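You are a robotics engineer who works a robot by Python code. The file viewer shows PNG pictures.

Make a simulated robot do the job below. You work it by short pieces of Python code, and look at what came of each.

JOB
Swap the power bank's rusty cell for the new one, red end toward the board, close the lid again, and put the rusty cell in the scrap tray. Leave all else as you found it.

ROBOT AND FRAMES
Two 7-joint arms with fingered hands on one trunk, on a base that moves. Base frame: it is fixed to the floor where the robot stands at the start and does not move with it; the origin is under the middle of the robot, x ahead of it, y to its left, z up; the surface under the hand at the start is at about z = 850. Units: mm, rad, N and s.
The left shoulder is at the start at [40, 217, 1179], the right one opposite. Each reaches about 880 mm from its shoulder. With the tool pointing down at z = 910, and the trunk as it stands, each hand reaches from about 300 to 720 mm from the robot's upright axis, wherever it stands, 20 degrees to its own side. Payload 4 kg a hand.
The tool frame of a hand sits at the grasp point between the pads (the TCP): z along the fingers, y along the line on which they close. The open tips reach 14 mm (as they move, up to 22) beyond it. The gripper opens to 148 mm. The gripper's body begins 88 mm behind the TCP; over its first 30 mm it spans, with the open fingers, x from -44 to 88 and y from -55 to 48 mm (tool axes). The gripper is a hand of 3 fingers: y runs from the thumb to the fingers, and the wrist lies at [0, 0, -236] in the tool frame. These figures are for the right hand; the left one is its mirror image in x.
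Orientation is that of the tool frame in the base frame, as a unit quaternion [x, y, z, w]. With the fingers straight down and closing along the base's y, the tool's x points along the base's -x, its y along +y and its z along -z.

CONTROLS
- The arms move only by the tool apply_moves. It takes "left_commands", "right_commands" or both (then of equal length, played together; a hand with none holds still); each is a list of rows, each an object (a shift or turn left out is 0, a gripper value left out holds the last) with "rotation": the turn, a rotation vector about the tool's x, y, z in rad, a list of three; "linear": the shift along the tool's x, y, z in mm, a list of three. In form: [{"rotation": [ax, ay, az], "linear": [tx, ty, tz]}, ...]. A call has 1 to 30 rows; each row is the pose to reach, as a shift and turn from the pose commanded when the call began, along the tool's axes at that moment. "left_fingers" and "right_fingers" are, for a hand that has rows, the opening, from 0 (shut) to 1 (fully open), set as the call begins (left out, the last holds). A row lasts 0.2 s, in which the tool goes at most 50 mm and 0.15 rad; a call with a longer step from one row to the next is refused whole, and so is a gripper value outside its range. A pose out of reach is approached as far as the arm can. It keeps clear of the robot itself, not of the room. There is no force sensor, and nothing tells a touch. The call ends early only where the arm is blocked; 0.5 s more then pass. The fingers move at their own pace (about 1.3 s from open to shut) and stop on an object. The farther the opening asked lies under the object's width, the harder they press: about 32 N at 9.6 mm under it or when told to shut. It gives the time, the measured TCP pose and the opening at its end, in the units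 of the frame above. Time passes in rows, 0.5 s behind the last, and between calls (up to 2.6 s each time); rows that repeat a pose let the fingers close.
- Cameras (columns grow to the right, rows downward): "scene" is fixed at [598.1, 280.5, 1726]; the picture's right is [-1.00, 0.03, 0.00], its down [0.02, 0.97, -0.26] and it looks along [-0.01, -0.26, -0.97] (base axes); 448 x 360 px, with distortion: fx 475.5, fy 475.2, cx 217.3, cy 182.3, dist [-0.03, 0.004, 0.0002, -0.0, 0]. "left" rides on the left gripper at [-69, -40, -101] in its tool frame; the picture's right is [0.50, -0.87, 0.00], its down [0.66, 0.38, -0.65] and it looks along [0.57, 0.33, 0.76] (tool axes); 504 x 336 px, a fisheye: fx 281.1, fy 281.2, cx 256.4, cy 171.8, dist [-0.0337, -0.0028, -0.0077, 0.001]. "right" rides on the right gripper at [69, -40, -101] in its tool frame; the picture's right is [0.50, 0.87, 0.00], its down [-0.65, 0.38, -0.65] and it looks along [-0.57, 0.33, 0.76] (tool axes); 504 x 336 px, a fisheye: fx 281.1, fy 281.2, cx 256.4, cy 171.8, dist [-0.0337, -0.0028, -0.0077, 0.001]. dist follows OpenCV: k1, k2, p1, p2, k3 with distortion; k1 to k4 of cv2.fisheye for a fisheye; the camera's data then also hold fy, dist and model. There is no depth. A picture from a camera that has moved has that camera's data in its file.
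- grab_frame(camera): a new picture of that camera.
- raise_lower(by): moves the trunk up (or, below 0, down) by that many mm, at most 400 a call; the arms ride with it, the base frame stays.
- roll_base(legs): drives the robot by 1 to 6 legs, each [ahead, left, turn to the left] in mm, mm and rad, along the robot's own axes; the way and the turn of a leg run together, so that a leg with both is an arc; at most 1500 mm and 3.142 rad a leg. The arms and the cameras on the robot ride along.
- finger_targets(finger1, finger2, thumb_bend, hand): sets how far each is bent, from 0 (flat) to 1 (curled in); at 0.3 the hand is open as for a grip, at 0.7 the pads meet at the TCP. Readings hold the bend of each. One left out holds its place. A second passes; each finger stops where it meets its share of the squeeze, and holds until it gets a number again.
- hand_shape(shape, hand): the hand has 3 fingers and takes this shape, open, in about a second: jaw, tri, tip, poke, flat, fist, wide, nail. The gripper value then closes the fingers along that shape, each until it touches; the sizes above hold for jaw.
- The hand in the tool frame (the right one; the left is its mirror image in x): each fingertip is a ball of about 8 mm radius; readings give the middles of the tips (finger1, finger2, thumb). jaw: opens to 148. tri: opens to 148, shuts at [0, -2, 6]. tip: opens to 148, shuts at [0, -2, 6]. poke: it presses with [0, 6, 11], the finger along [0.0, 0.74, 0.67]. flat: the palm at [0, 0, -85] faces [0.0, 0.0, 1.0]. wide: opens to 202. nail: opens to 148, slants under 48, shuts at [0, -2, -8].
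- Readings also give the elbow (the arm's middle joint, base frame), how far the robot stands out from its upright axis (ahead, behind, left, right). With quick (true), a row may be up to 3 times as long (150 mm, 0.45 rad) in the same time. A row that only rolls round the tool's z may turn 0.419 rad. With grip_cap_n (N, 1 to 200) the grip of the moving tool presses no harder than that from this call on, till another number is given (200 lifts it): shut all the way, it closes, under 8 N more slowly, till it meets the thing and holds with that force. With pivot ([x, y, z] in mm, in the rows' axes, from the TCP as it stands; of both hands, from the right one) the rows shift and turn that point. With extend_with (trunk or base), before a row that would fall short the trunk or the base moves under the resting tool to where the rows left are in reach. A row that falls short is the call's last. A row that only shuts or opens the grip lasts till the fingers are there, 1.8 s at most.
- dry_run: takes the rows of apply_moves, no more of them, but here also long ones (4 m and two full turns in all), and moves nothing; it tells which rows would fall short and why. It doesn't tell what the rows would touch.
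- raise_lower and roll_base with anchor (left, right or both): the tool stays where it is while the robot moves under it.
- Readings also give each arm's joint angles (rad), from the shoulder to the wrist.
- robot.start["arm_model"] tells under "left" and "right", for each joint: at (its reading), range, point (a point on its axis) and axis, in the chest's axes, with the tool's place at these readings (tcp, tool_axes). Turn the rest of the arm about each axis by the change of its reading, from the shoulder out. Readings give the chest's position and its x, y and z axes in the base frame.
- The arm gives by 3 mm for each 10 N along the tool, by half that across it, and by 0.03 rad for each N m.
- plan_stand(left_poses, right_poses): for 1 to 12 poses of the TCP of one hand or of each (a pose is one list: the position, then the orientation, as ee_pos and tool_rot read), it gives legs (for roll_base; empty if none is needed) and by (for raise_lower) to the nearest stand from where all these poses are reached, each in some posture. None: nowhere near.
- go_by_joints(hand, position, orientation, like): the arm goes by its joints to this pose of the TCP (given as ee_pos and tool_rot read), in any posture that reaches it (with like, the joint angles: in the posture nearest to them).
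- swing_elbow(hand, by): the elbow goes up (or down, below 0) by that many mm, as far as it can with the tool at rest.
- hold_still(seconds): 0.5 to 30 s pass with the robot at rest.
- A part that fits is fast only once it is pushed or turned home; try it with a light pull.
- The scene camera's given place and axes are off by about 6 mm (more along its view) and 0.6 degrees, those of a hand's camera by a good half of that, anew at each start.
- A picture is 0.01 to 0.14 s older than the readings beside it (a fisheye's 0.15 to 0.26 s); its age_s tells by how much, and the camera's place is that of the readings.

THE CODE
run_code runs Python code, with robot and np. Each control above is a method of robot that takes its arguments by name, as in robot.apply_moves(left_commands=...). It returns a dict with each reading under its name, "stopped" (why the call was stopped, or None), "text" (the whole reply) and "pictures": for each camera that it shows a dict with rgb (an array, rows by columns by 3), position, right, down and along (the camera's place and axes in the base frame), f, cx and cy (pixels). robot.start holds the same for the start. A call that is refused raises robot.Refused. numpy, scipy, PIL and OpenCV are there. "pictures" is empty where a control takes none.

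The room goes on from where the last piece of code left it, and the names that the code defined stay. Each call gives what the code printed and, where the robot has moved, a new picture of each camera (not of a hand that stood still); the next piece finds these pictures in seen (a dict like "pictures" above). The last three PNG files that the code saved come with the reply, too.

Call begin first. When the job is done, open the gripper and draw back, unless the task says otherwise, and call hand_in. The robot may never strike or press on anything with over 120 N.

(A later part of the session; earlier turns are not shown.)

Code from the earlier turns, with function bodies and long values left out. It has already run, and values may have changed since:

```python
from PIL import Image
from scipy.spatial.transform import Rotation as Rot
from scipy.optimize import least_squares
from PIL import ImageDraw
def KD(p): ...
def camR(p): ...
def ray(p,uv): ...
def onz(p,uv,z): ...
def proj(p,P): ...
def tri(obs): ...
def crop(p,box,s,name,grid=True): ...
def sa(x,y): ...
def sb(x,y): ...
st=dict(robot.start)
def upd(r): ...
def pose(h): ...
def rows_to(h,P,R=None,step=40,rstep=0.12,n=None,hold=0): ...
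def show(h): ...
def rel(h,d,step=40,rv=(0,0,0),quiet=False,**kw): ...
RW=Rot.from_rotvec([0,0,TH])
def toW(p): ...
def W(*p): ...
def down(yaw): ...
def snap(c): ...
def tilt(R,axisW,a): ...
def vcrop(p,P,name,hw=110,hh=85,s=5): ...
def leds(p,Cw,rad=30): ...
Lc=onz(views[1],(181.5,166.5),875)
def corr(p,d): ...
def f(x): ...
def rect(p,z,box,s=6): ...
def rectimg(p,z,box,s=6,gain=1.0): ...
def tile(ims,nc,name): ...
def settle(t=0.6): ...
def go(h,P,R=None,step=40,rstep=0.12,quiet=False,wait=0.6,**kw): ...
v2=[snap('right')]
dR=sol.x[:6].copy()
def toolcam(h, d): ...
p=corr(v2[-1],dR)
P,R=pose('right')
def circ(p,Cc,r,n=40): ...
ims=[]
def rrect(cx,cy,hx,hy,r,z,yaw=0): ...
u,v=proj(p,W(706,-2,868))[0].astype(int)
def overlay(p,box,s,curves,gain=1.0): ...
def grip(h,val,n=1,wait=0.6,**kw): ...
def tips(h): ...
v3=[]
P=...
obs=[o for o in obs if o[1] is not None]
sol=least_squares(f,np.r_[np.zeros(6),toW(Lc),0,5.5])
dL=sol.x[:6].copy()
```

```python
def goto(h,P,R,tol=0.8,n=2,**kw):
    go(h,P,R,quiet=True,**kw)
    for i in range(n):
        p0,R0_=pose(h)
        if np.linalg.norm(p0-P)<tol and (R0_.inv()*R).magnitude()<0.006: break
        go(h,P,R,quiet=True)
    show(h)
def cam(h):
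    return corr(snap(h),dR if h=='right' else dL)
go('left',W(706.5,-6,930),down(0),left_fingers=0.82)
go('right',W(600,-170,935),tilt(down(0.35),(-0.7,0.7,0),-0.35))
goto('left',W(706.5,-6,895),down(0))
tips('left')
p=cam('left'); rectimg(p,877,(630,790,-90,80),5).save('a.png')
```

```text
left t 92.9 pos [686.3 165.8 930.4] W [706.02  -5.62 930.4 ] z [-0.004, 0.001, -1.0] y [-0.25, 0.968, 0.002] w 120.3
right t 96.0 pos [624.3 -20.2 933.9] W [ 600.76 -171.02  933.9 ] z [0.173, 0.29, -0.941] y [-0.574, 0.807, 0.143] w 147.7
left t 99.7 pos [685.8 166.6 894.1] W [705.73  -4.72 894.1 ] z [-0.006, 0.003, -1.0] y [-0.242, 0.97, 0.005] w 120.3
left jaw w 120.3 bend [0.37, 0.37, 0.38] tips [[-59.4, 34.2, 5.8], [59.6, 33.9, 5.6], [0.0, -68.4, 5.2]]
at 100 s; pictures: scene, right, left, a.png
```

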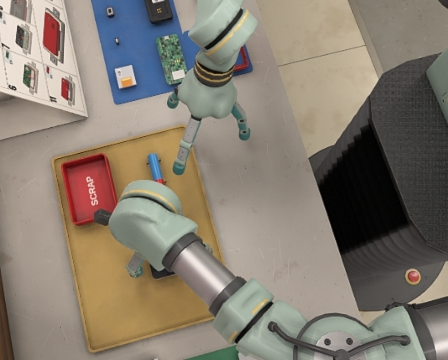

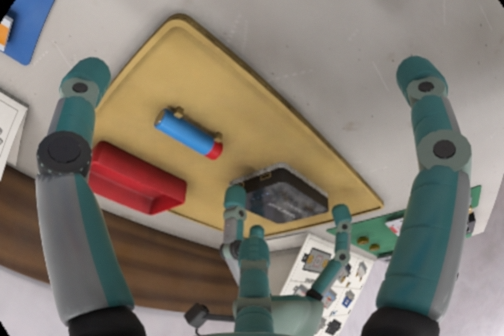

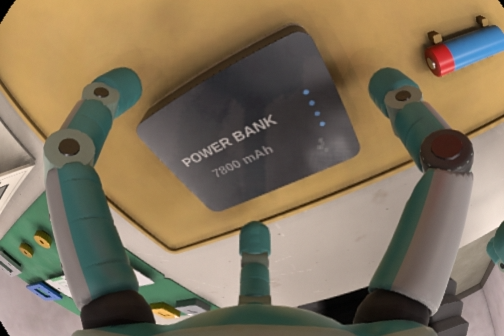

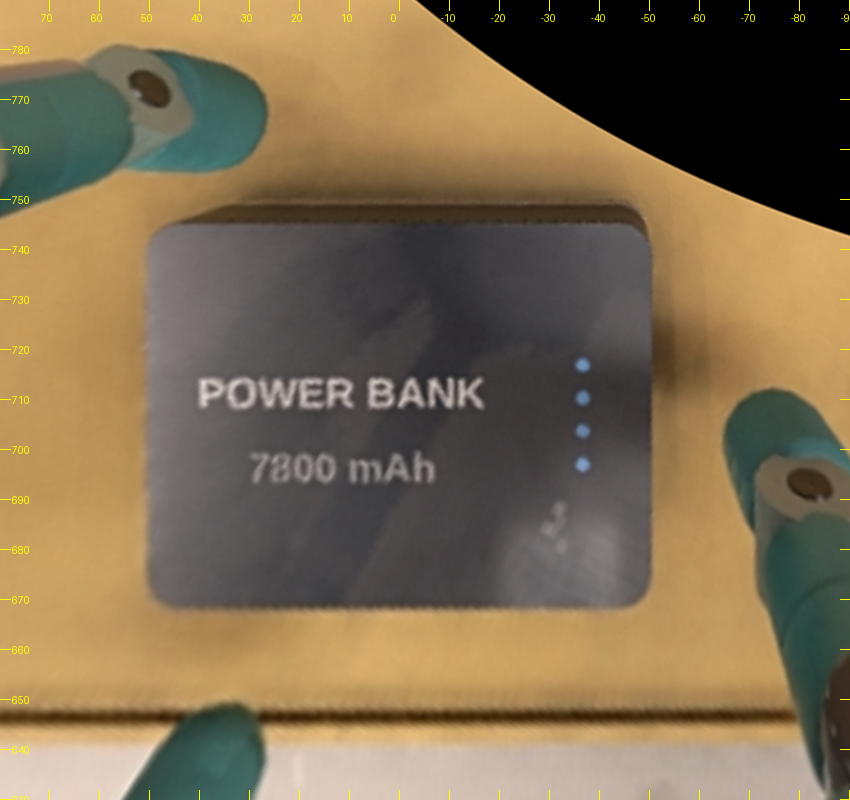

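```python
rel('right',W(-10,25,0))
goto('left',W(706.5,-5,873.5),down(0),step=10)
pre=cam('left')
grip('left',0.55,grip_cap_n=6); tips('left'); show('left')
grip('left',0.3,grip_cap_n=16); tips('left'); show('left')
p=cam('left'); pL_closed=p; poseL_closed=pose('left')
tile([rectimg(pre,875,(630,790,-90,80),5),rectimg(p,875,(630,790,-90,80),5)],2,'a.png')
q=cam('right'); vcrop(q,W(706,-2,865),'b.png',80,55,7)
```

```text
right t 101.1 pos [607.7   3.1 933.5] W [ 590.3  -144.39  933.5 ] z [0.173, 0.29, -0.941] y [-0.574, 0.807, 0.143] w 147.7
left t 105.3 pos [687.  166.5 873.4] W [706.87  -5.11 873.4 ] z [-0.003, -0.006, -1.0] y [-0.238, 0.971, -0.005] w 120.3
left jaw w 92.2 bend [0.46, 0.46, 0.44] tips [[-46.9, 24.9, 5.8], [45.6, 24.6, 5.8], [0.3, -57.5, 6.4]]
left t 107.3 pos [686.6 167.5 874. ] W [706.72  -4.04 874.  ] z [-0.003, -0.004, -1.0] y [-0.238, 0.971, -0.003] w 92.2
left jaw w 89.3 bend [0.47, 0.46, 0.45] tips [[-44.0, 24.3, 5.9], [44.8, 25.1, 6.0], [0.1, -55.5, 6.2]]
left t 108.6 pos [686.9 167.4 873.8] W [706.99  -4.21 873.8 ] z [-0.003, -0.006, -1.0] y [-0.238, 0.971, -0.005] w 89.3
at 109 s; pictures: scene, right, left, a.png, b.png
```

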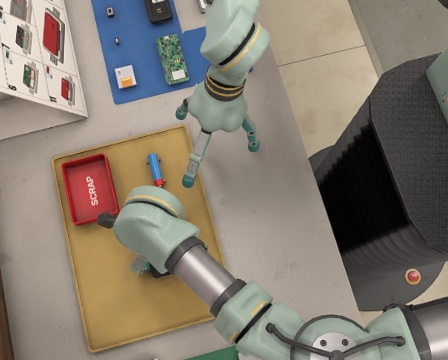

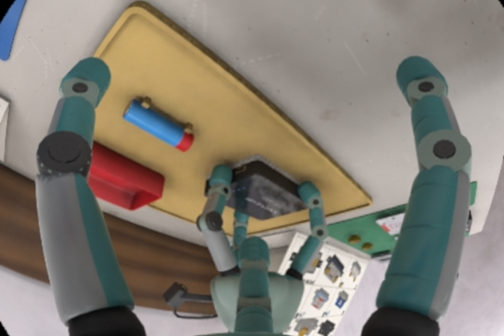

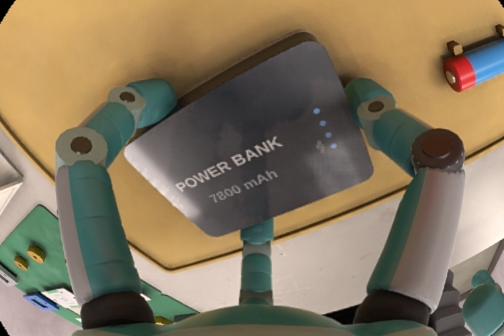

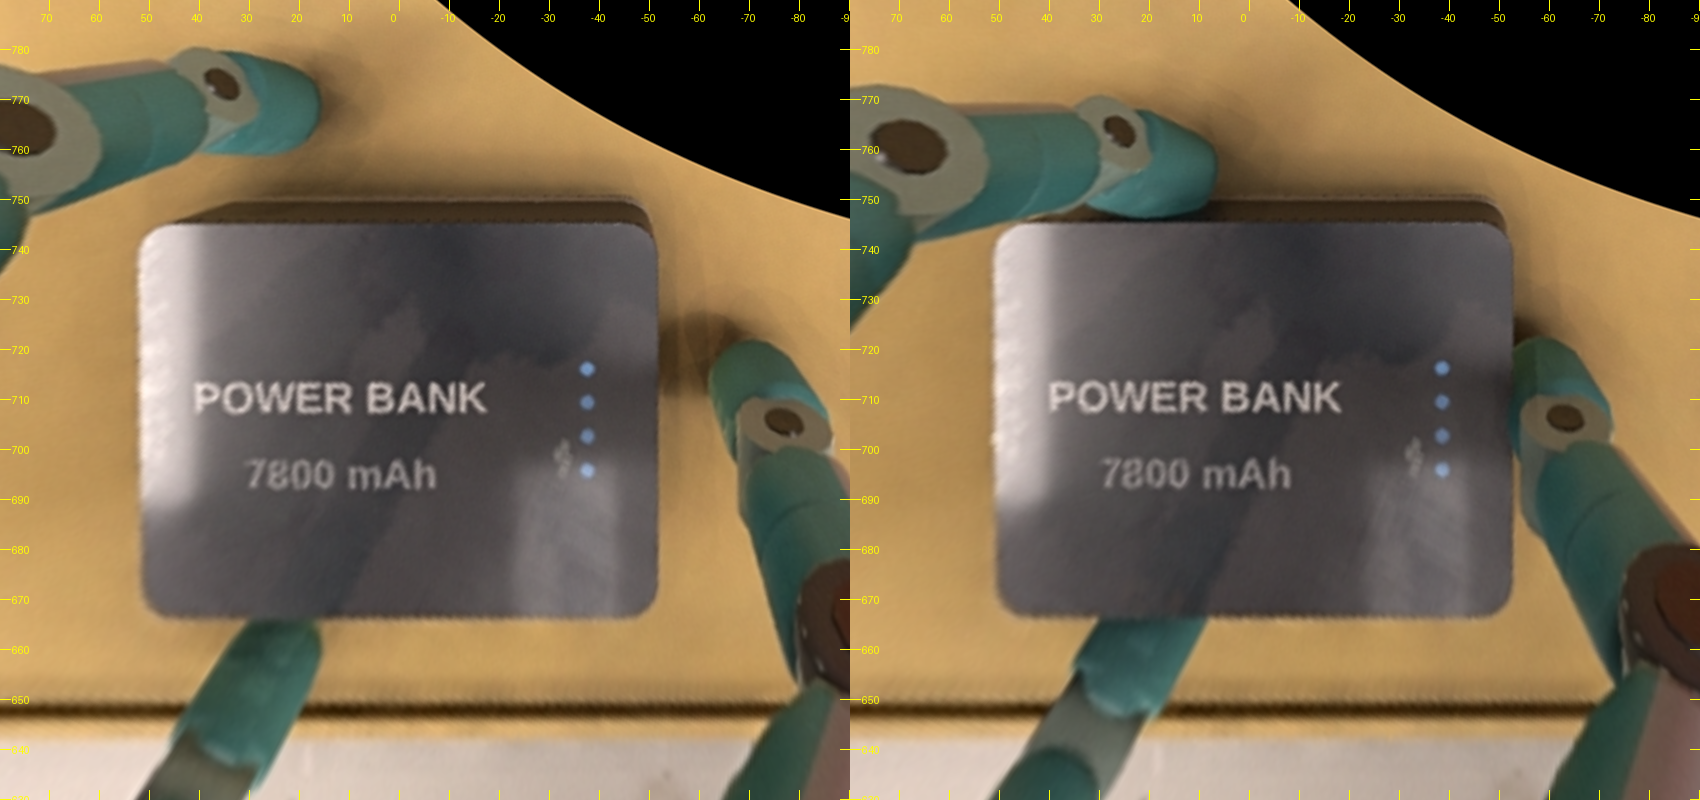

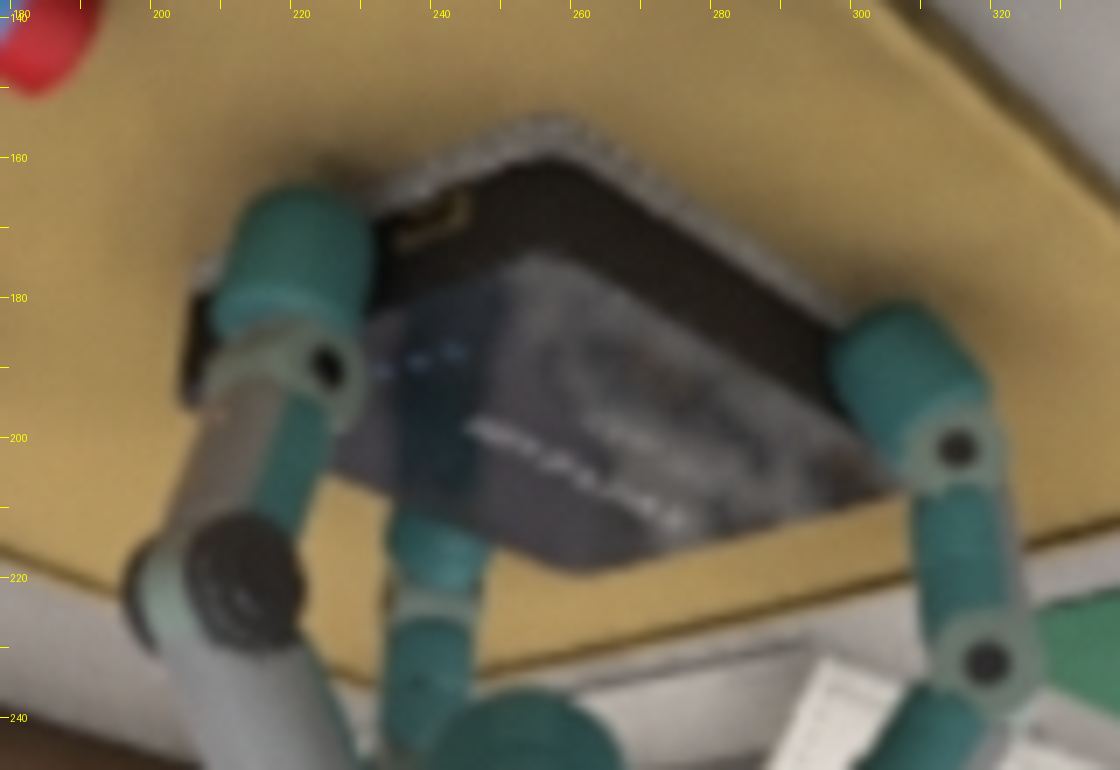

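```python
qR_closed=q
rel('left',[0,0,9],step=1.5); tips('left')
q=cam('right'); vcrop(q,W(706,-2,865),'b.png',80,55,7)
```

```text
left t 110.9 pos [685.7 168.  881.8] W [705.97  -3.34 881.8 ] z [-0.003, -0.006, -1.0] y [-0.24, 0.971, -0.005] w 89.8
left jaw w 89.8 bend [0.47, 0.46, 0.45] tips [[-45.2, 24.8, 5.7], [44.8, 25.1, 6.0], [0.1, -55.5, 6.2]]
at 111 s; pictures: scene, left, b.png
```

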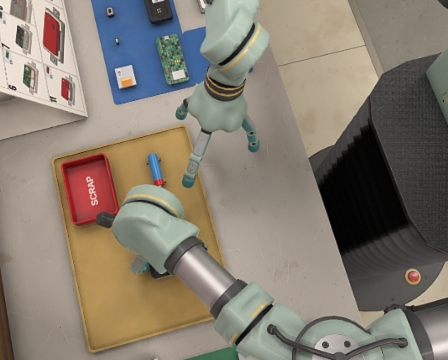

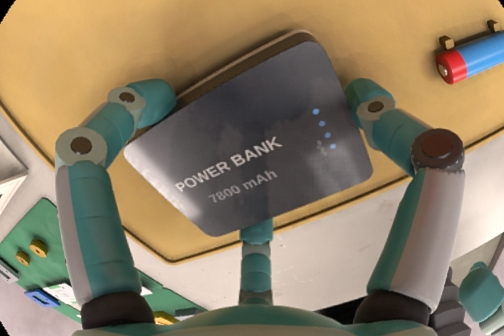

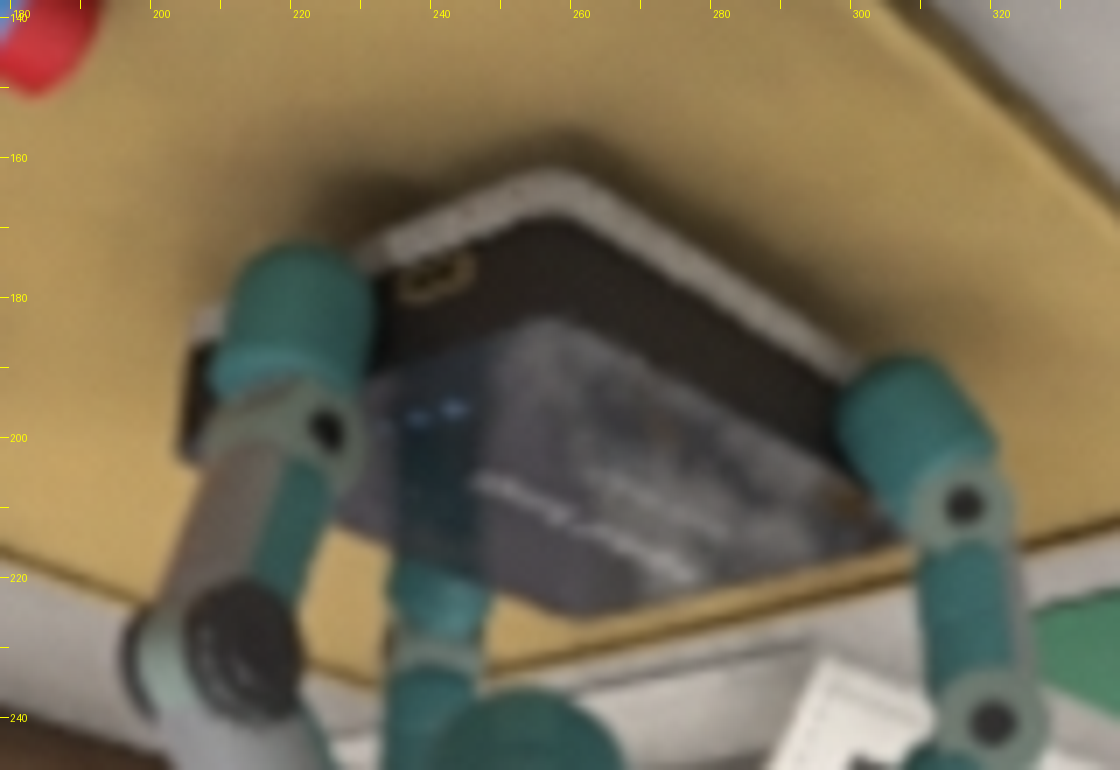

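```python
rel('left',[0,0,-8.5],step=1.5)
grip('left',0.75); tips('left')
rel('left',[0,0,5],step=2.5)
grip('left',0.55,grip_cap_n=6); tips('left')
grip('left',0.3,grip_cap_n=12); tips('left'); show('left')
q0=cam('right')
rel('left',[0,0,8],step=1.5); tips('left')
q=cam('right'); tile([vcrop(q0,W(706,-2,865),'/tmp/x.bmp',70,45,6),vcrop(q,W(706,-2,865),'/tmp/x.bmp',70,45,6)],2,'b.png')
```

```text
left t 113.1 pos [685.7 168.3 874. ] W [706.05  -3.05 874.  ] z [-0.003, -0.006, -1.0] y [-0.238, 0.971, -0.005] w 89.7
left jaw w 109.2 bend [0.4, 0.4, 0.41] tips [[-55.2, 31.6, 5.8], [54.5, 32.3, 5.8], [0.0, -62.7, 7.0]]
left t 116.7 pos [686.3 166.6 878.6] W [706.22  -4.84 878.6 ] z [-0.003, -0.006, -1.0] y [-0.238, 0.971, -0.005] w 109.2
left jaw w 88.6 bend [0.46, 0.46, 0.46] tips [[-46.5, 26.2, 5.8], [46.0, 26.5, 5.7], [0.2, -51.4, 6.2]]
left jaw w 87.0 bend [0.46, 0.46, 0.47] tips [[-45.1, 24.8, 6.1], [44.9, 25.2, 5.8], [0.2, -51.4, 6.2]]
left t 119.7 pos [686.3 166.5 878.1] W [706.19  -4.94 878.1 ] z [-0.003, -0.006, -1.0] y [-0.24, 0.971, -0.005] w 87.0
left t 122.1 pos [686.9 166.4 887.9] W [706.75  -5.18 887.9 ] z [-0.003, -0.006, -1.0] y [-0.238, 0.971, -0.005] w 86.7
left jaw w 86.7 bend [0.46, 0.46, 0.47] tips [[-45.0, 25.5, 5.7], [44.6, 25.8, 6.1], [-0.1, -51.2, 5.4]]
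at 122 s; pictures: scene, left, b.png
```

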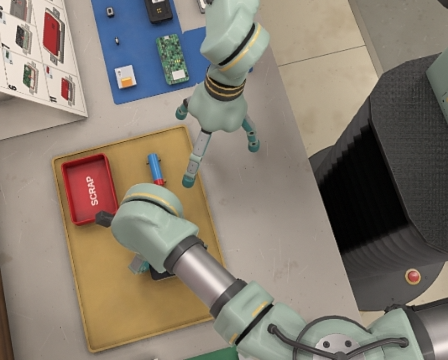

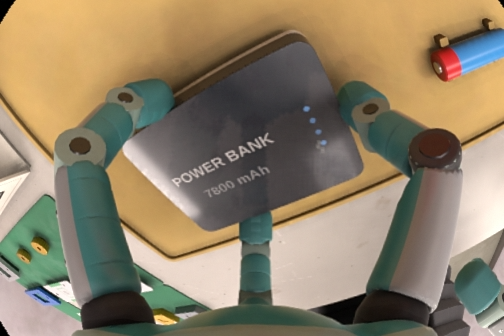

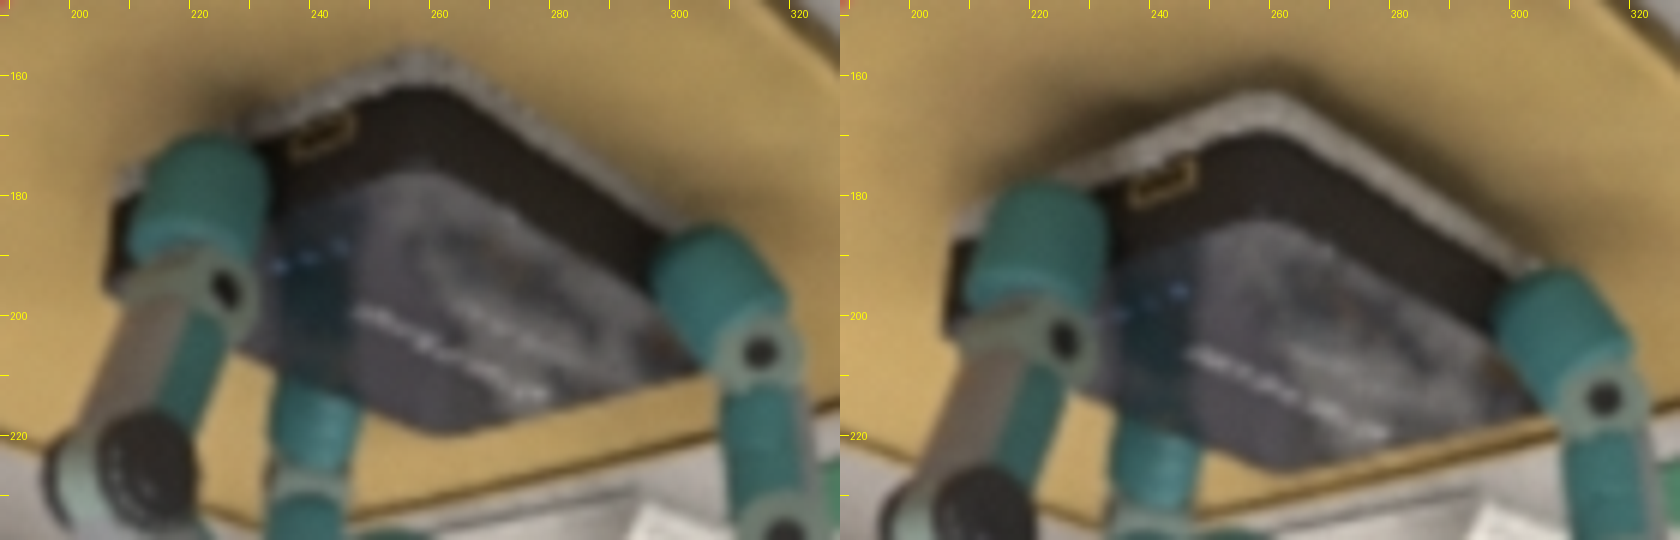

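```python
rel('left',[0,0,-9.5],step=1.5)
grip('left',0.75); 
goto('left',W(706.5,-3,875),down(0),step=3)
grip('left',0.55,grip_cap_n=6); tips('left')
grip('left',0.3,grip_cap_n=14); tips('left'); show('left')
az=np.radians(60); Rv=tilt(down(az-np.radians(30)),(-np.sin(az),np.cos(az),0),-1.15)
print(toW(Rv.apply([69,-40,-101])),toW(Rv.apply([0,0,1])))
print(robot.dry_run(right_commands=rows_to('right',W(610,-130,985),Rv))['text'])
print(st['right_joint angles'])
```

```text
left t 124.5 pos [687.6 167.5 878.1] W [707.69  -4.28 878.1 ] z [-0.003, -0.006, -1.0] y [-0.238, 0.971, -0.005] w 86.4
left t 129.9 pos [685.7 166.7 875.4] W [705.66  -4.6  875.4 ] z [0.004, -0.001, -1.0] y [-0.242, 0.97, -0.002] w 108.9
left jaw w 89.7 bend [0.46, 0.47, 0.45] tips [[-46.1, 25.2, 6.0], [44.6, 24.0, 6.9], [0.0, -54.5, 6.4]]
left jaw w 87.6 bend [0.46, 0.47, 0.46] tips [[-45.7, 23.9, 6.5], [44.6, 24.0, 6.9], [0.2, -52.0, 6.5]]
left t 133.3 pos [685.8 166.6 874.9] W [705.73  -4.72 874.9 ] z [0.004, -0.003, -1.0] y [-0.242, 0.97, -0.004] w 87.6
[ -62.26 -108.12  -31.54] [ 0.46  0.79 -0.41]
every row is in reach
right fingertips at the last pose, as now bent (base frame): [[553.0, 29.0, 947.0], [635.0, 58.0, 1059.0], [689.0, -10.0, 947.0]]
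[1.621, 0.824, -1.679, 2.176, -2.192, 1.428, 2.208]
at 133 s; pictures: scene, left
```

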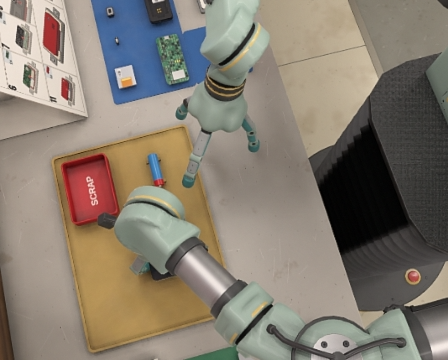

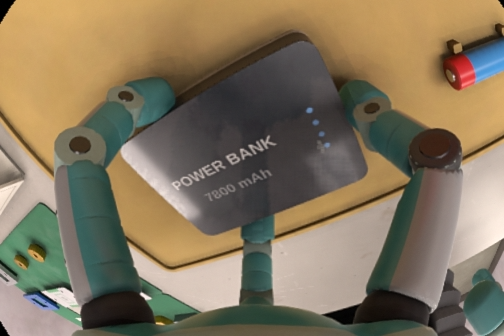

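```python
grip('right',0.05)
go('right',W(610,-130,985),Rv)
go('right',W(632,-85,940),Rv,step=20)
rel('left',[0,0,53],step=6); tips('left')
q=cam('right'); print(toW(q['position'])); qS=q
vcrop(q,W(690,-20,912),'b.png',130,50,6)
```

```text
right t 139.7 pos [624.6  19.9 986.8] W [ 610.77 -132.19  986.8 ] z [0.249, 0.876, -0.412] y [-0.776, 0.435, 0.457] w 8.7
right t 142.4 pos [633.2  70.1 940.3] W [631.29 -85.58 940.3 ] z [0.249, 0.876, -0.412] y [-0.776, 0.435, 0.457] w 8.7
left t 145.3 pos [685.7 167.5 930. ] W [705.85  -3.82 930.  ] z [0.004, -0.001, -1.0] y [-0.242, 0.97, -0.002] w 86.7
left jaw w 86.7 bend [0.46, 0.47, 0.47] tips [[-44.6, 27.4, 5.7], [44.0, 26.5, 5.6], [-0.5, -51.7, 5.5]]
[ 568.32 -190.96  908.27]
at 145 s; pictures: scene, right, left, b.png
```

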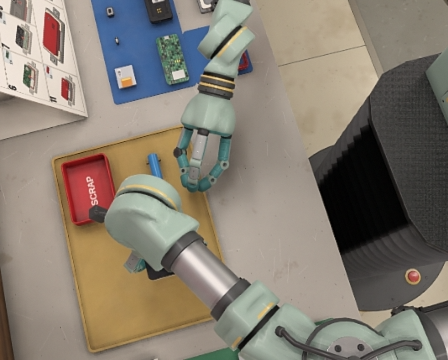

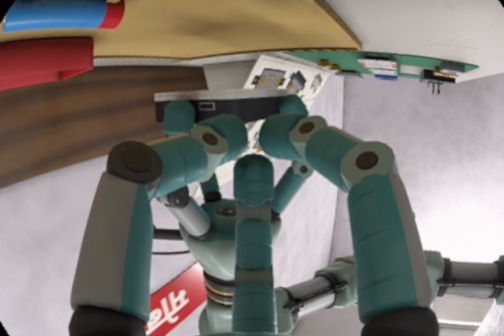

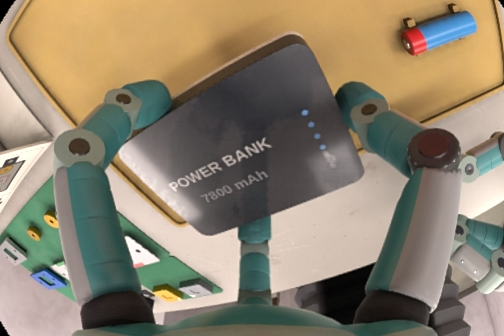

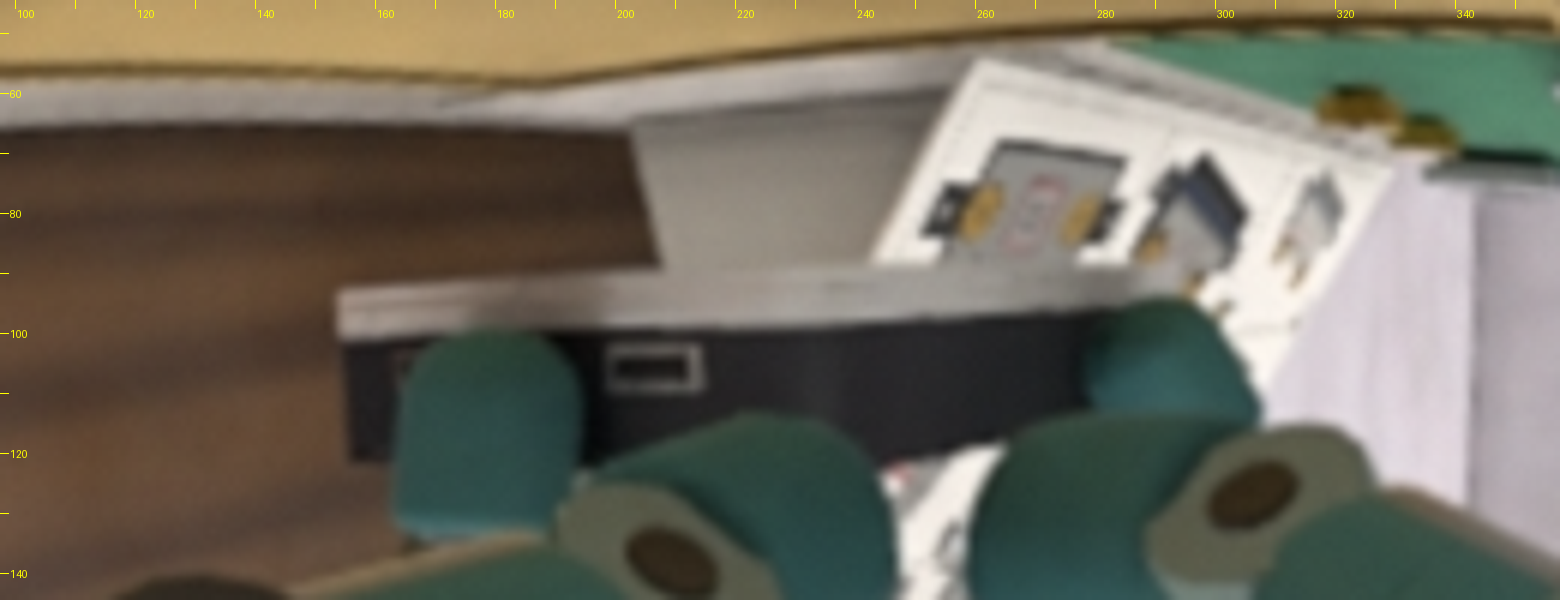

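```python
rel('left',[0,0,-54],step=5); tips('left')
# camera in tool frame
def incam(h):
    sx=1 if h=='right' else -1
    P,R=pose(h); p=cam(h); q=dict(p)
    q['position']=R.inv().apply(p['position']-P)
    for k in('right','down','along'): q[k]=R.inv().apply(p[k])
    return q
TR=incam('right'); TL=incam('left'); print(TR['position'],TL['position'])
def onfinger(q,uv,ang,off):
    e=np.array([np.cos(ang),np.sin(ang),0]); n=np.array([-e[1],e[0],0]); 
    if n@q['position']<0: n=-n
    d=ray(q,uv)[0]; t=(off-n@q['position'])/(n@d); X=q['position']+t*d
    return round(X@e,1),round(X[2],1)
a1=np.radians(30)
print('open',[onfinger(TR,uv,a1,o) for uv,o in[((444,149),11),((425,87),9),((413,56),0),((398,325),0)]])
print('shut',[onfinger(TR,uv,a1,o) for uv,o in[((367,160),11),((307,127),9),((262,135),0),((392,330),0)]])
a1=np.radians(150)
print('lid',[onfinger(TL,uv,a1,o) for uv,o in[((79,147),11),((123,98),9),((168,90),0),((105,328),0)]])
s=snap('scene'); crop(s,(80,60,280,300),5,'a.png')
Image.fromarray(TR['rgb']).rotate(180).resize((1512,1008),Image.BICUBIC).save('b.png')
```

```text
left t 148.6 pos [684.8 167.7 875. ] W [705.03  -3.41 875.  ] z [0.004, -0.001, -1.0] y [-0.242, 0.97, -0.002] w 87.0
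left jaw w 87.0 bend [0.46, 0.46, 0.47] tips [[-44.6, 27.4, 5.7], [45.1, 26.4, 5.7], [-0.5, -51.7, 5.5]]
[ 70.04 -38.26 -98.74] [ -69.36  -39.94 -103.14]
open [(np.float64(67.7), np.float64(-47.2)), (np.float64(79.6), np.float64(-13.7)), (np.float64(96.0), np.float64(29.3)), (np.float64(40.1), np.float64(-83.6))]
shut [(np.float64(45.8), np.float64(-38.8)), (np.float64(30.6), np.float64(-6.8)), (np.float64(6.1), np.float64(17.6)), (np.float64(38.5), np.float64(-84.4))]
lid [(np.float64(64.1), np.float64(-48.1)), (np.float64(63.4), np.float64(-13.8)), (np.float64(51.0), np.float64(22.1)), (np.float64(40.5), np.float64(-89.3))]
at 149 s; pictures: scene, left, a.png, b.png
```

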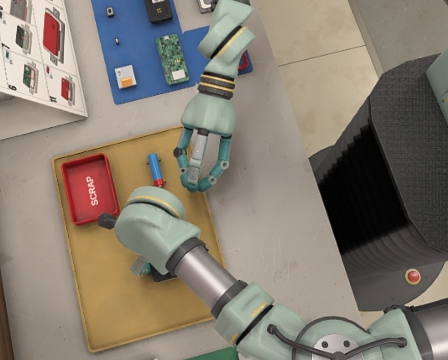

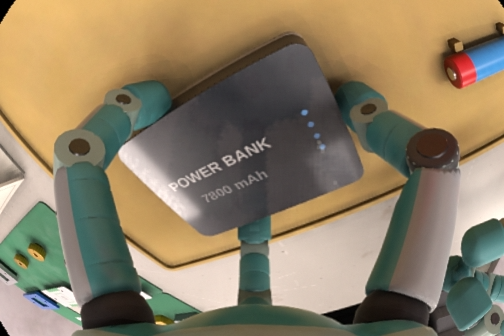

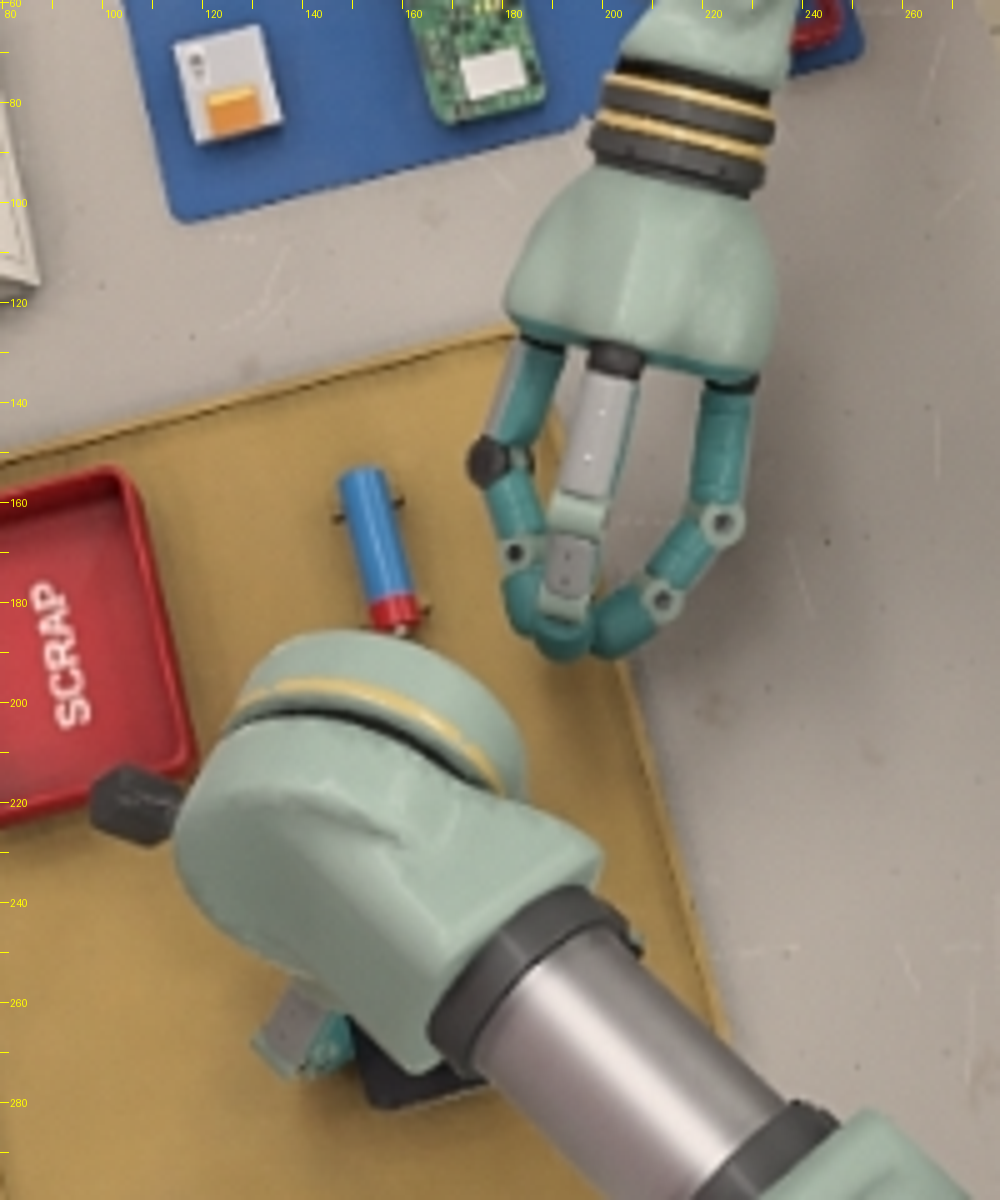

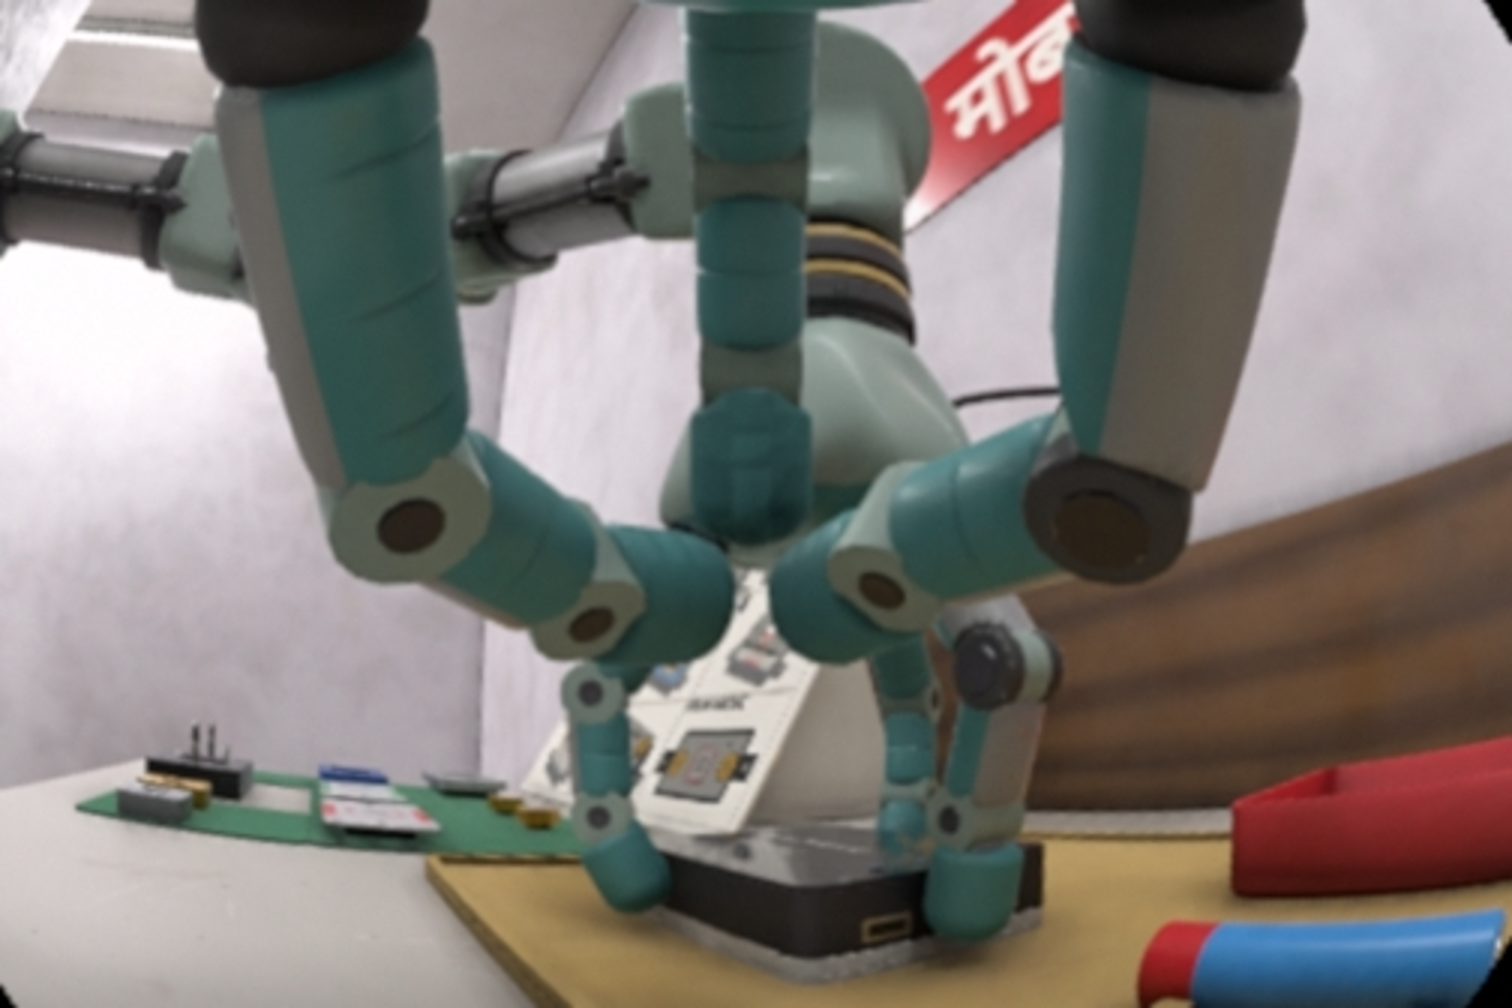

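```python
go('right',W(590,-190,990),Rv)
grip('left',0.8)
rel('left',[0,0,55],step=15)
go('left',W(706,5,930),down(np.pi/2),rstep=0.14)
go('left',W(706,10,930),down(np.pi),rstep=0.14); print(st['left_joint angles'])
def ledpos(p,guess,z):
    l=leds(p,W(guess[0],guess[1],z),rad=26); w=toW(onz(p,l,z)); 
    return w.mean(0),np.arctan2(w[3,1]-w[0,1],w[3,0]-w[0,0]),np.linalg.norm(w[3]-w[0])/3
def rover(p,z,box,s,curves,gain=1.0):
    im=rectimg(p,z,box,s,gain); d=ImageDraw.Draw(im)
    for c,col in curves:
        w=toW(onz(p,proj(p,c),z)); d.line([((box[3]-y)*s-1,(box[1]-x)*s-1) for x,y,_ in w],fill=col)
    return im
p=cam('left'); L,a,s_=ledpos(p,(706,-35),875.5); print(L,a,s_)
rover(p,875.5,(650,765,-70,75),7,[(rrect(L[0]-0.3,L[1]+37.3,39.5,51.3,6.5,875.5,0),(255,0,0))]).save('a.png')
```

```text
right t 150.5 pos [617.6 -41.2 988.8] W [ 589.16 -189.77  988.8 ] z [0.257, 0.878, -0.405] y [-0.774, 0.437, 0.457] w 8.7
left t 154.4 pos [686.2 166.8 928.8] W [706.17  -4.62 928.8 ] z [0.002, 0.0, -1.0] y [-0.242, 0.97, -0.0] w 118.5
left t 158.0 pos [683.5 175.8 929.7] W [705.73   4.76 929.7 ] z [-0.001, -0.002, -1.0] y [-0.971, -0.24, 0.002] w 118.5
left t 161.5 pos [682.  180.7 930.9] W [705.46   9.88 930.9 ] z [-0.002, 0.002, -1.0] y [0.244, -0.97, -0.002] w 118.5
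[1.508, 0.127, -1.412, 1.176, -2.393, 2.079, 1.902]
[706.91 -32.34 875.5 ] 0.00550374886493211 6.7170515180358095
at 161 s; pictures: scene, right, left, a.png
```

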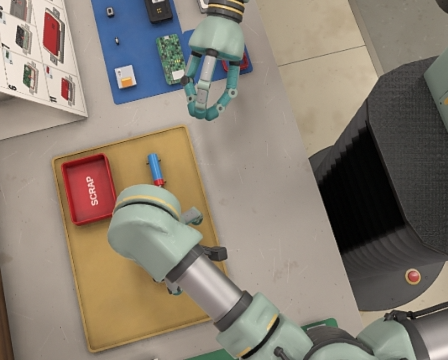

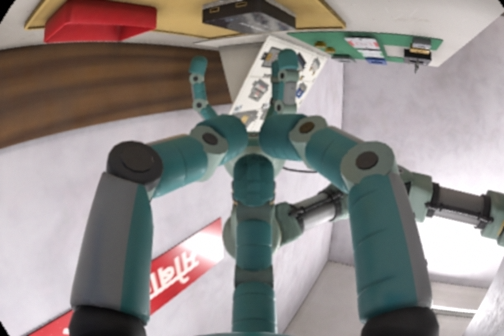

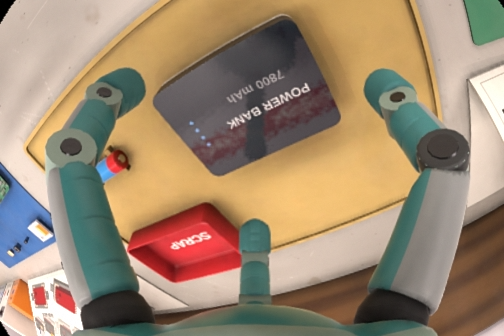

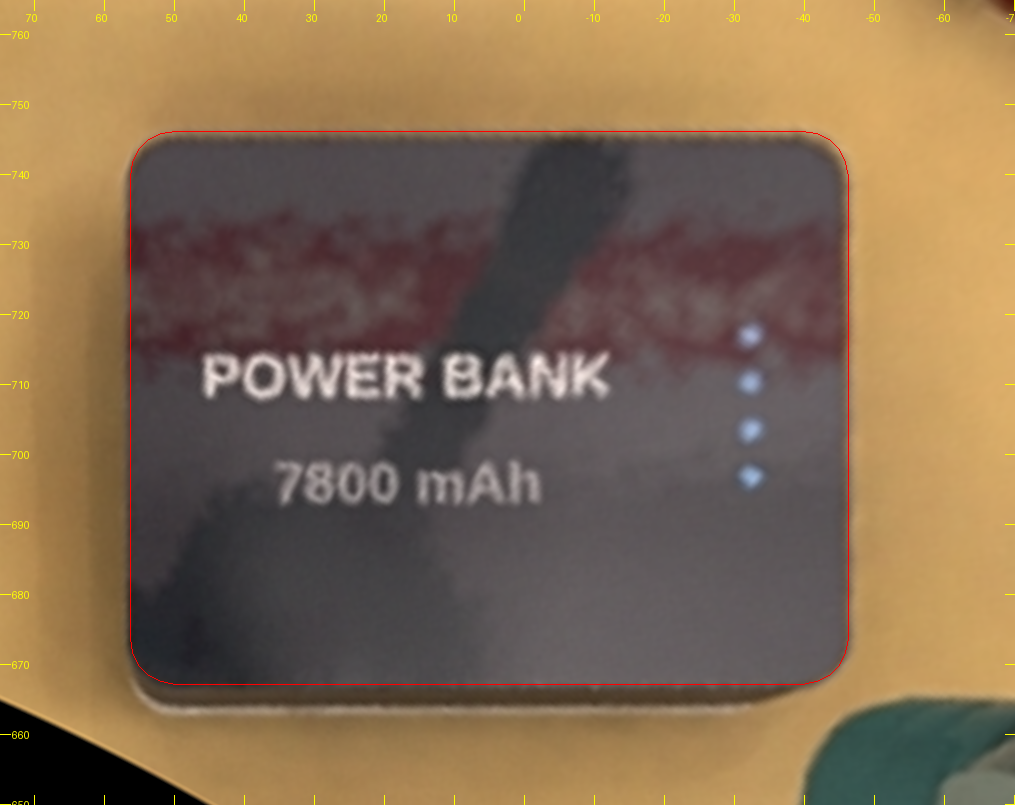

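```python
def fpts(r):
    rs=[10,52,82]; kn=(np.interp(r,rs,[46,63,68]),np.interp(r,rs,[-39,-47,-47])); dj=(np.interp(r,rs,[30,62,80]),np.interp(r,rs,[-7,-14,-14]))
    return [(38,-88),kn,dj,(r,6)]
def hand_spheres(h,P,R,rs):
    sx=1 if h=='right' else -1; S=[]
    for k,(e,r) in enumerate(zip([(0.866*sx,0.5),(-0.866*sx,0.5),(0,-1)],rs)):
        pts=np.array([(e[0]*a,e[1]*a,z) for a,z in fpts(r)])
        for j,(a,b) in enumerate(zip(pts[:-1],pts[1:])):
            for t in np.linspace(0,1,6): S.append((*(a+(b-a)*t),[12,11,10][j],k))
        for z in(-100,-115): S.append((e[0]*37,e[1]*37,z,14,3)); S.append((-e[0]*25,-e[1]*25,z,14,3))
    for z in range(-125,-260,-15): S.append((0,0,z,42 if z>-140 else 36 if z>-190 else 55,4))
    S.append((75*sx,-43,-110,20,5)); S.append((55*sx,-32,-135,10,5))
    S=np.array(S); S[:,:3]=P+R.apply(S[:,:3]); return S
def clear(A,B):
    D=np.linalg.norm(A[:,None,:3]-B[None,:,:3],axis=2)-A[:,None,3]-B[None,:,3]
    return {(int(a),int(b)):round(float(D[A[:,4]==a][:,B[:,4]==b].min()),1) for a in np.unique(A[:,4]) for b in np.unique(B[:,4]) if D[A[:,4]==a][:,B[:,4]==b].min()<15}
def boxclear(A,c,hh):
    w=toW(A[:,:3])-c; d=np.linalg.norm(np.maximum(np.abs(w)-hh,0),axis=1)-A[:,3]
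    return [round(float(d[A[:,4]==a].min()),1) for a in range(6)]
def Rpinch(phi,yaw=0): return Rot.from_rotvec([0,0,yaw])*tilt(down(np.pi),(1,0,0),np.pi/2-phi)
print(toW(Rpinch(0.5).apply(np.eye(3))))
BY=25
for phi in (0.4,0.47,0.55):
  for rt in (20,30,42):
    Rp=Rpinch(phi); Pp=W(706,BY-39,860.5)-Rp.apply([0,26.5,6])
    A=hand_spheres('right',Pp,Rp,(53,53,rt)); B=hand_spheres('left',W(706,BY+6.5,880.5),down(np.pi),(53,53,52))
    print(phi,rt,clear(A,B),'lid',boxclear(A,(706,BY,869),(39.5,51.3,11.5))[2],'cell',boxclear(A,(693,-150,863),(12,34,11)),'mat',boxclear(A,(706,0,842),(999,999,10)),'tray',min(boxclear(A,(818,-144,865),(42,60,15))))
```

```text
[[ 1.   -0.   -0.  ]
 [-0.   -0.48 -0.88]
 [ 0.    0.88 -0.48]]
0.4 20 {(0, 1): 3.6, (1, 0): 3.6} lid 12.8 cell [36.9, 24.1, 79.9, 15.6, 19.9, 100.5] mat [-1.5, -1.5, 41.3, 37.2, 41.9, 97.7] tray 11.4
0.4 30 {(0, 1): 3.6, (1, 0): 3.6} lid 22.0 cell [36.9, 24.1, 79.9, 15.6, 19.9, 100.5] mat [-1.5, -1.5, 50.5, 37.2, 41.9, 97.7] tray 11.4
0.4 42 {(0, 1): 3.6, (1, 0): 3.6, (2, 3): 11.0} lid 33.1 cell [36.9, 24.1, 79.9, 15.6, 19.9, 100.5] mat [-1.5, -1.5, 61.6, 37.2, 41.9, 97.7] tray 11.4
0.47 20 {(0, 1): 3.6, (1, 0): 3.6} lid 11.5 cell [41.8, 30.5, 86.7, 22.8, 27.5, 106.8] mat [-1.5, -1.5, 40.0, 43.8, 49.5, 103.0] tray 13.0
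0.47 30 {(0, 1): 3.6, (1, 0): 3.6, (2, 3): 11.9} lid 20.4 cell [41.8, 30.5, 86.7, 22.8, 27.5, 106.8] mat [-1.5, -1.5, 48.9, 43.8, 49.5, 103.0] tray 13.0
0.47 42 {(0, 1): 3.6, (1, 0): 3.6, (2, 3): 7.7, (2, 4): 14.5} lid 31.1 cell [41.8, 30.5, 86.7, 22.8, 27.5, 106.8] mat [-1.5, -1.5, 59.6, 43.8, 49.5, 103.0] tray 13.0
0.55 20 {(0, 1): 3.6, (1, 0): 3.6, (2, 3): 10.5} lid 9.6 cell [47.8, 37.1, 94.3, 30.9, 35.7, 114.1] mat [-1.5, -1.5, 38.1, 51.2, 57.6, 108.4] tray 15.2
0.55 30 {(0, 1): 3.6, (1, 0): 3.6, (2, 3): 6.6, (2, 4): 13.8} lid 18.2 cell [47.8, 37.1, 94.3, 30.9, 35.7, 114.1] mat [-1.5, -1.5, 46.7, 51.2, 57.6, 108.4] tray 15.2
0.55 42 {(0, 1): 3.6, (1, 0): 3.6, (2, 3): 2.2, (2, 4): 9.5} lid 28.4 cell [47.8, 37.1, 94.3, 30.9, 35.7, 114.1] mat [-1.5, -1.5, 56.9, 51.2, 57.6, 108.4] tray 15.2
at 161 s; pictures: none, as the robot has not moved
```

```python
goto('left',W(706.2,11.7,875.5),down(np.pi),step=12)
grip('left',0.55,grip_cap_n=6); tips('left')
grip('left',0.3,grip_cap_n=22); tips('left'); show('left')
rel('left',[0,0,15],step=3)
goto('left',W(709,31.7,890.5),down(np.pi),step=6); tips('left')
p=cam('left'); L,a,s_=ledpos(p,(709,-12),890.5); print(L,a,s_)
rover(p,890.5,(650,765,-50,95),7,[(rrect(L[0]-0.5,L[1]+37.4,39.3,51.3,6.5,890.5,0),(255,0,0))]).save('a.png')
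Rp=Rpinch(0.42)
print(robot.dry_run(right_commands=rows_to('right',W(700,-150,990),Rp))['text'])
```

```text
left t 166.0 pos [682.6 182.8 875.3] W [706.56  11.77 875.3 ] z [-0.009, -0.005, -1.0] y [0.242, -0.97, 0.003] w 118.5
left jaw w 90.0 bend [0.46, 0.47, 0.45] tips [[-46.1, 25.1, 6.3], [44.7, 23.8, 6.4], [-0.3, -54.1, 5.8]]
left jaw w 86.1 bend [0.47, 0.47, 0.47] tips [[-44.6, 23.6, 6.6], [44.6, 23.4, 6.7], [0.4, -52.1, 4.9]]
left t 169.3 pos [682.5 183.1 875. ] W [706.53  12.09 875.  ] z [-0.009, -0.005, -1.0] y [0.242, -0.97, 0.003] w 86.1
left t 171.9 pos [680.4 181.7 891.8] W [704.15  11.24 891.8 ] z [-0.009, -0.005, -1.0] y [0.242, -0.97, 0.003] w 85.5
left t 176.2 pos [680.  203.9 890.3] W [709.15  32.87 890.3 ] z [-0.002, 0.004, -1.0] y [0.25, -0.968, -0.004] w 85.4
left jaw w 85.4 bend [0.47, 0.47, 0.47] tips [[-44.9, 25.4, 5.8], [43.7, 24.9, 5.1], [0.0, -51.4, 6.0]]
[708.65  -9.77 890.5 ] 0.007235877785619033 6.631548091878674
every row is in reach
right fingertips at the last pose, as now bent (base frame): [[725.0, 30.0, 984.0], [706.0, 25.0, 983.0], [714.0, 36.0, 999.0]]
at 176 s; pictures: scene, left, a.png
```

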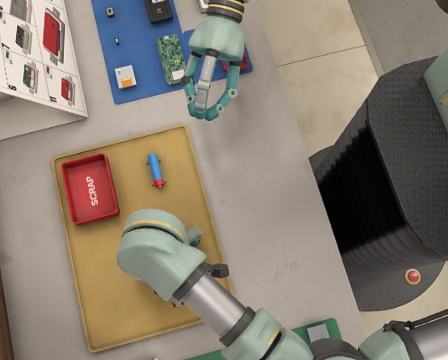

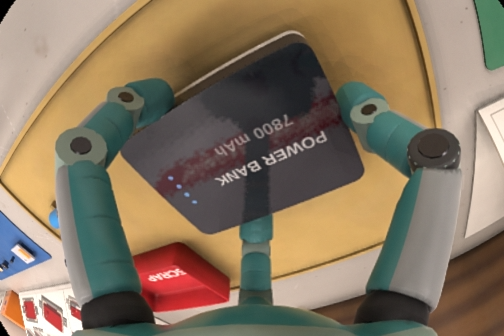

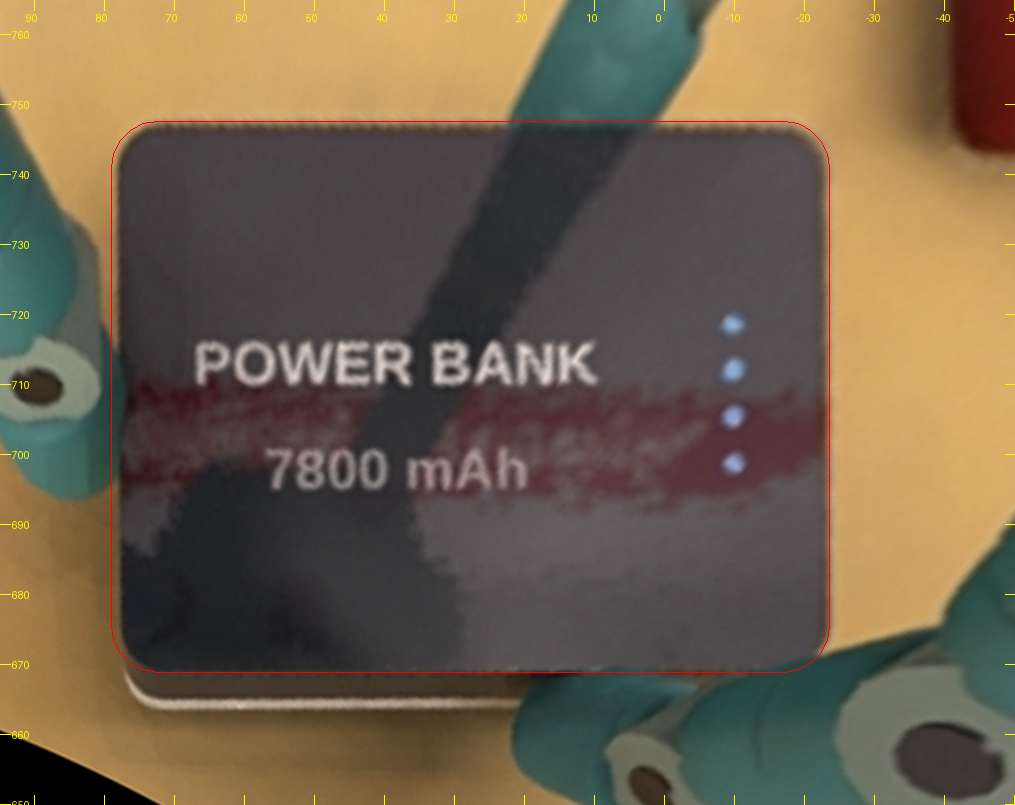

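```python
go('right',W(690,-150,990),Rp,rstep=0.13); print(st['right_joint angles'])
def ft(h,wait=0.5,**kw):
    r=upd(robot.finger_targets(hand=h,**kw))
    if wait: settle(wait)
    tips(h); return r
def tipsW(h):
    P,R=pose(h); return toW(P+R.apply(st[h+'_fingertips']))
ft('right',finger1=0.40,finger2=0.40,thumb_bend=0.54)
off=Rp.apply([0,26.5,6]); print(toW(off))
go('right',W(708.5,-60,893)-off,Rp,step=20)
print(tipsW('right')); print(tipsW('left'))
q=cam('right'); Image.fromarray(q['rgb']).rotate(120,expand=True).resize((1200,1260),Image.BICUBIC).save('a.png')
```

```text
right t 180.9 pos [706.6  23.9 991.6] W [ 691.3 -148.2  991.6] z [-0.223, 0.886, -0.407] y [0.099, -0.395, -0.913] w 8.7
[1.147, 0.801, -1.04, 1.363, -1.262, 1.443, -1.655]
right fingers w 73.0 bend [0.4, 0.4, 0.54] tips [[53.8, 32.2, 6.3], [-55.4, 32.2, 5.9], [0.0, -36.8, 5.9]]
[ -0.    -5.33 -26.64]
right t 185.1 pos [700.2 118.2 919.8] W [707.96 -55.17 919.8 ] z [-0.223, 0.886, -0.407] y [0.099, -0.395, -0.913] w 73.0
[[761.96 -62.78 888.29]
 [652.56 -62.97 888.  ]
 [707.94 -34.79 951.01]]
[[664.09   7.02 884.86]
 [752.79   6.6  883.92]
 [709.01  82.77 884.51]]
at 185 s; pictures: scene, right, a.png
```

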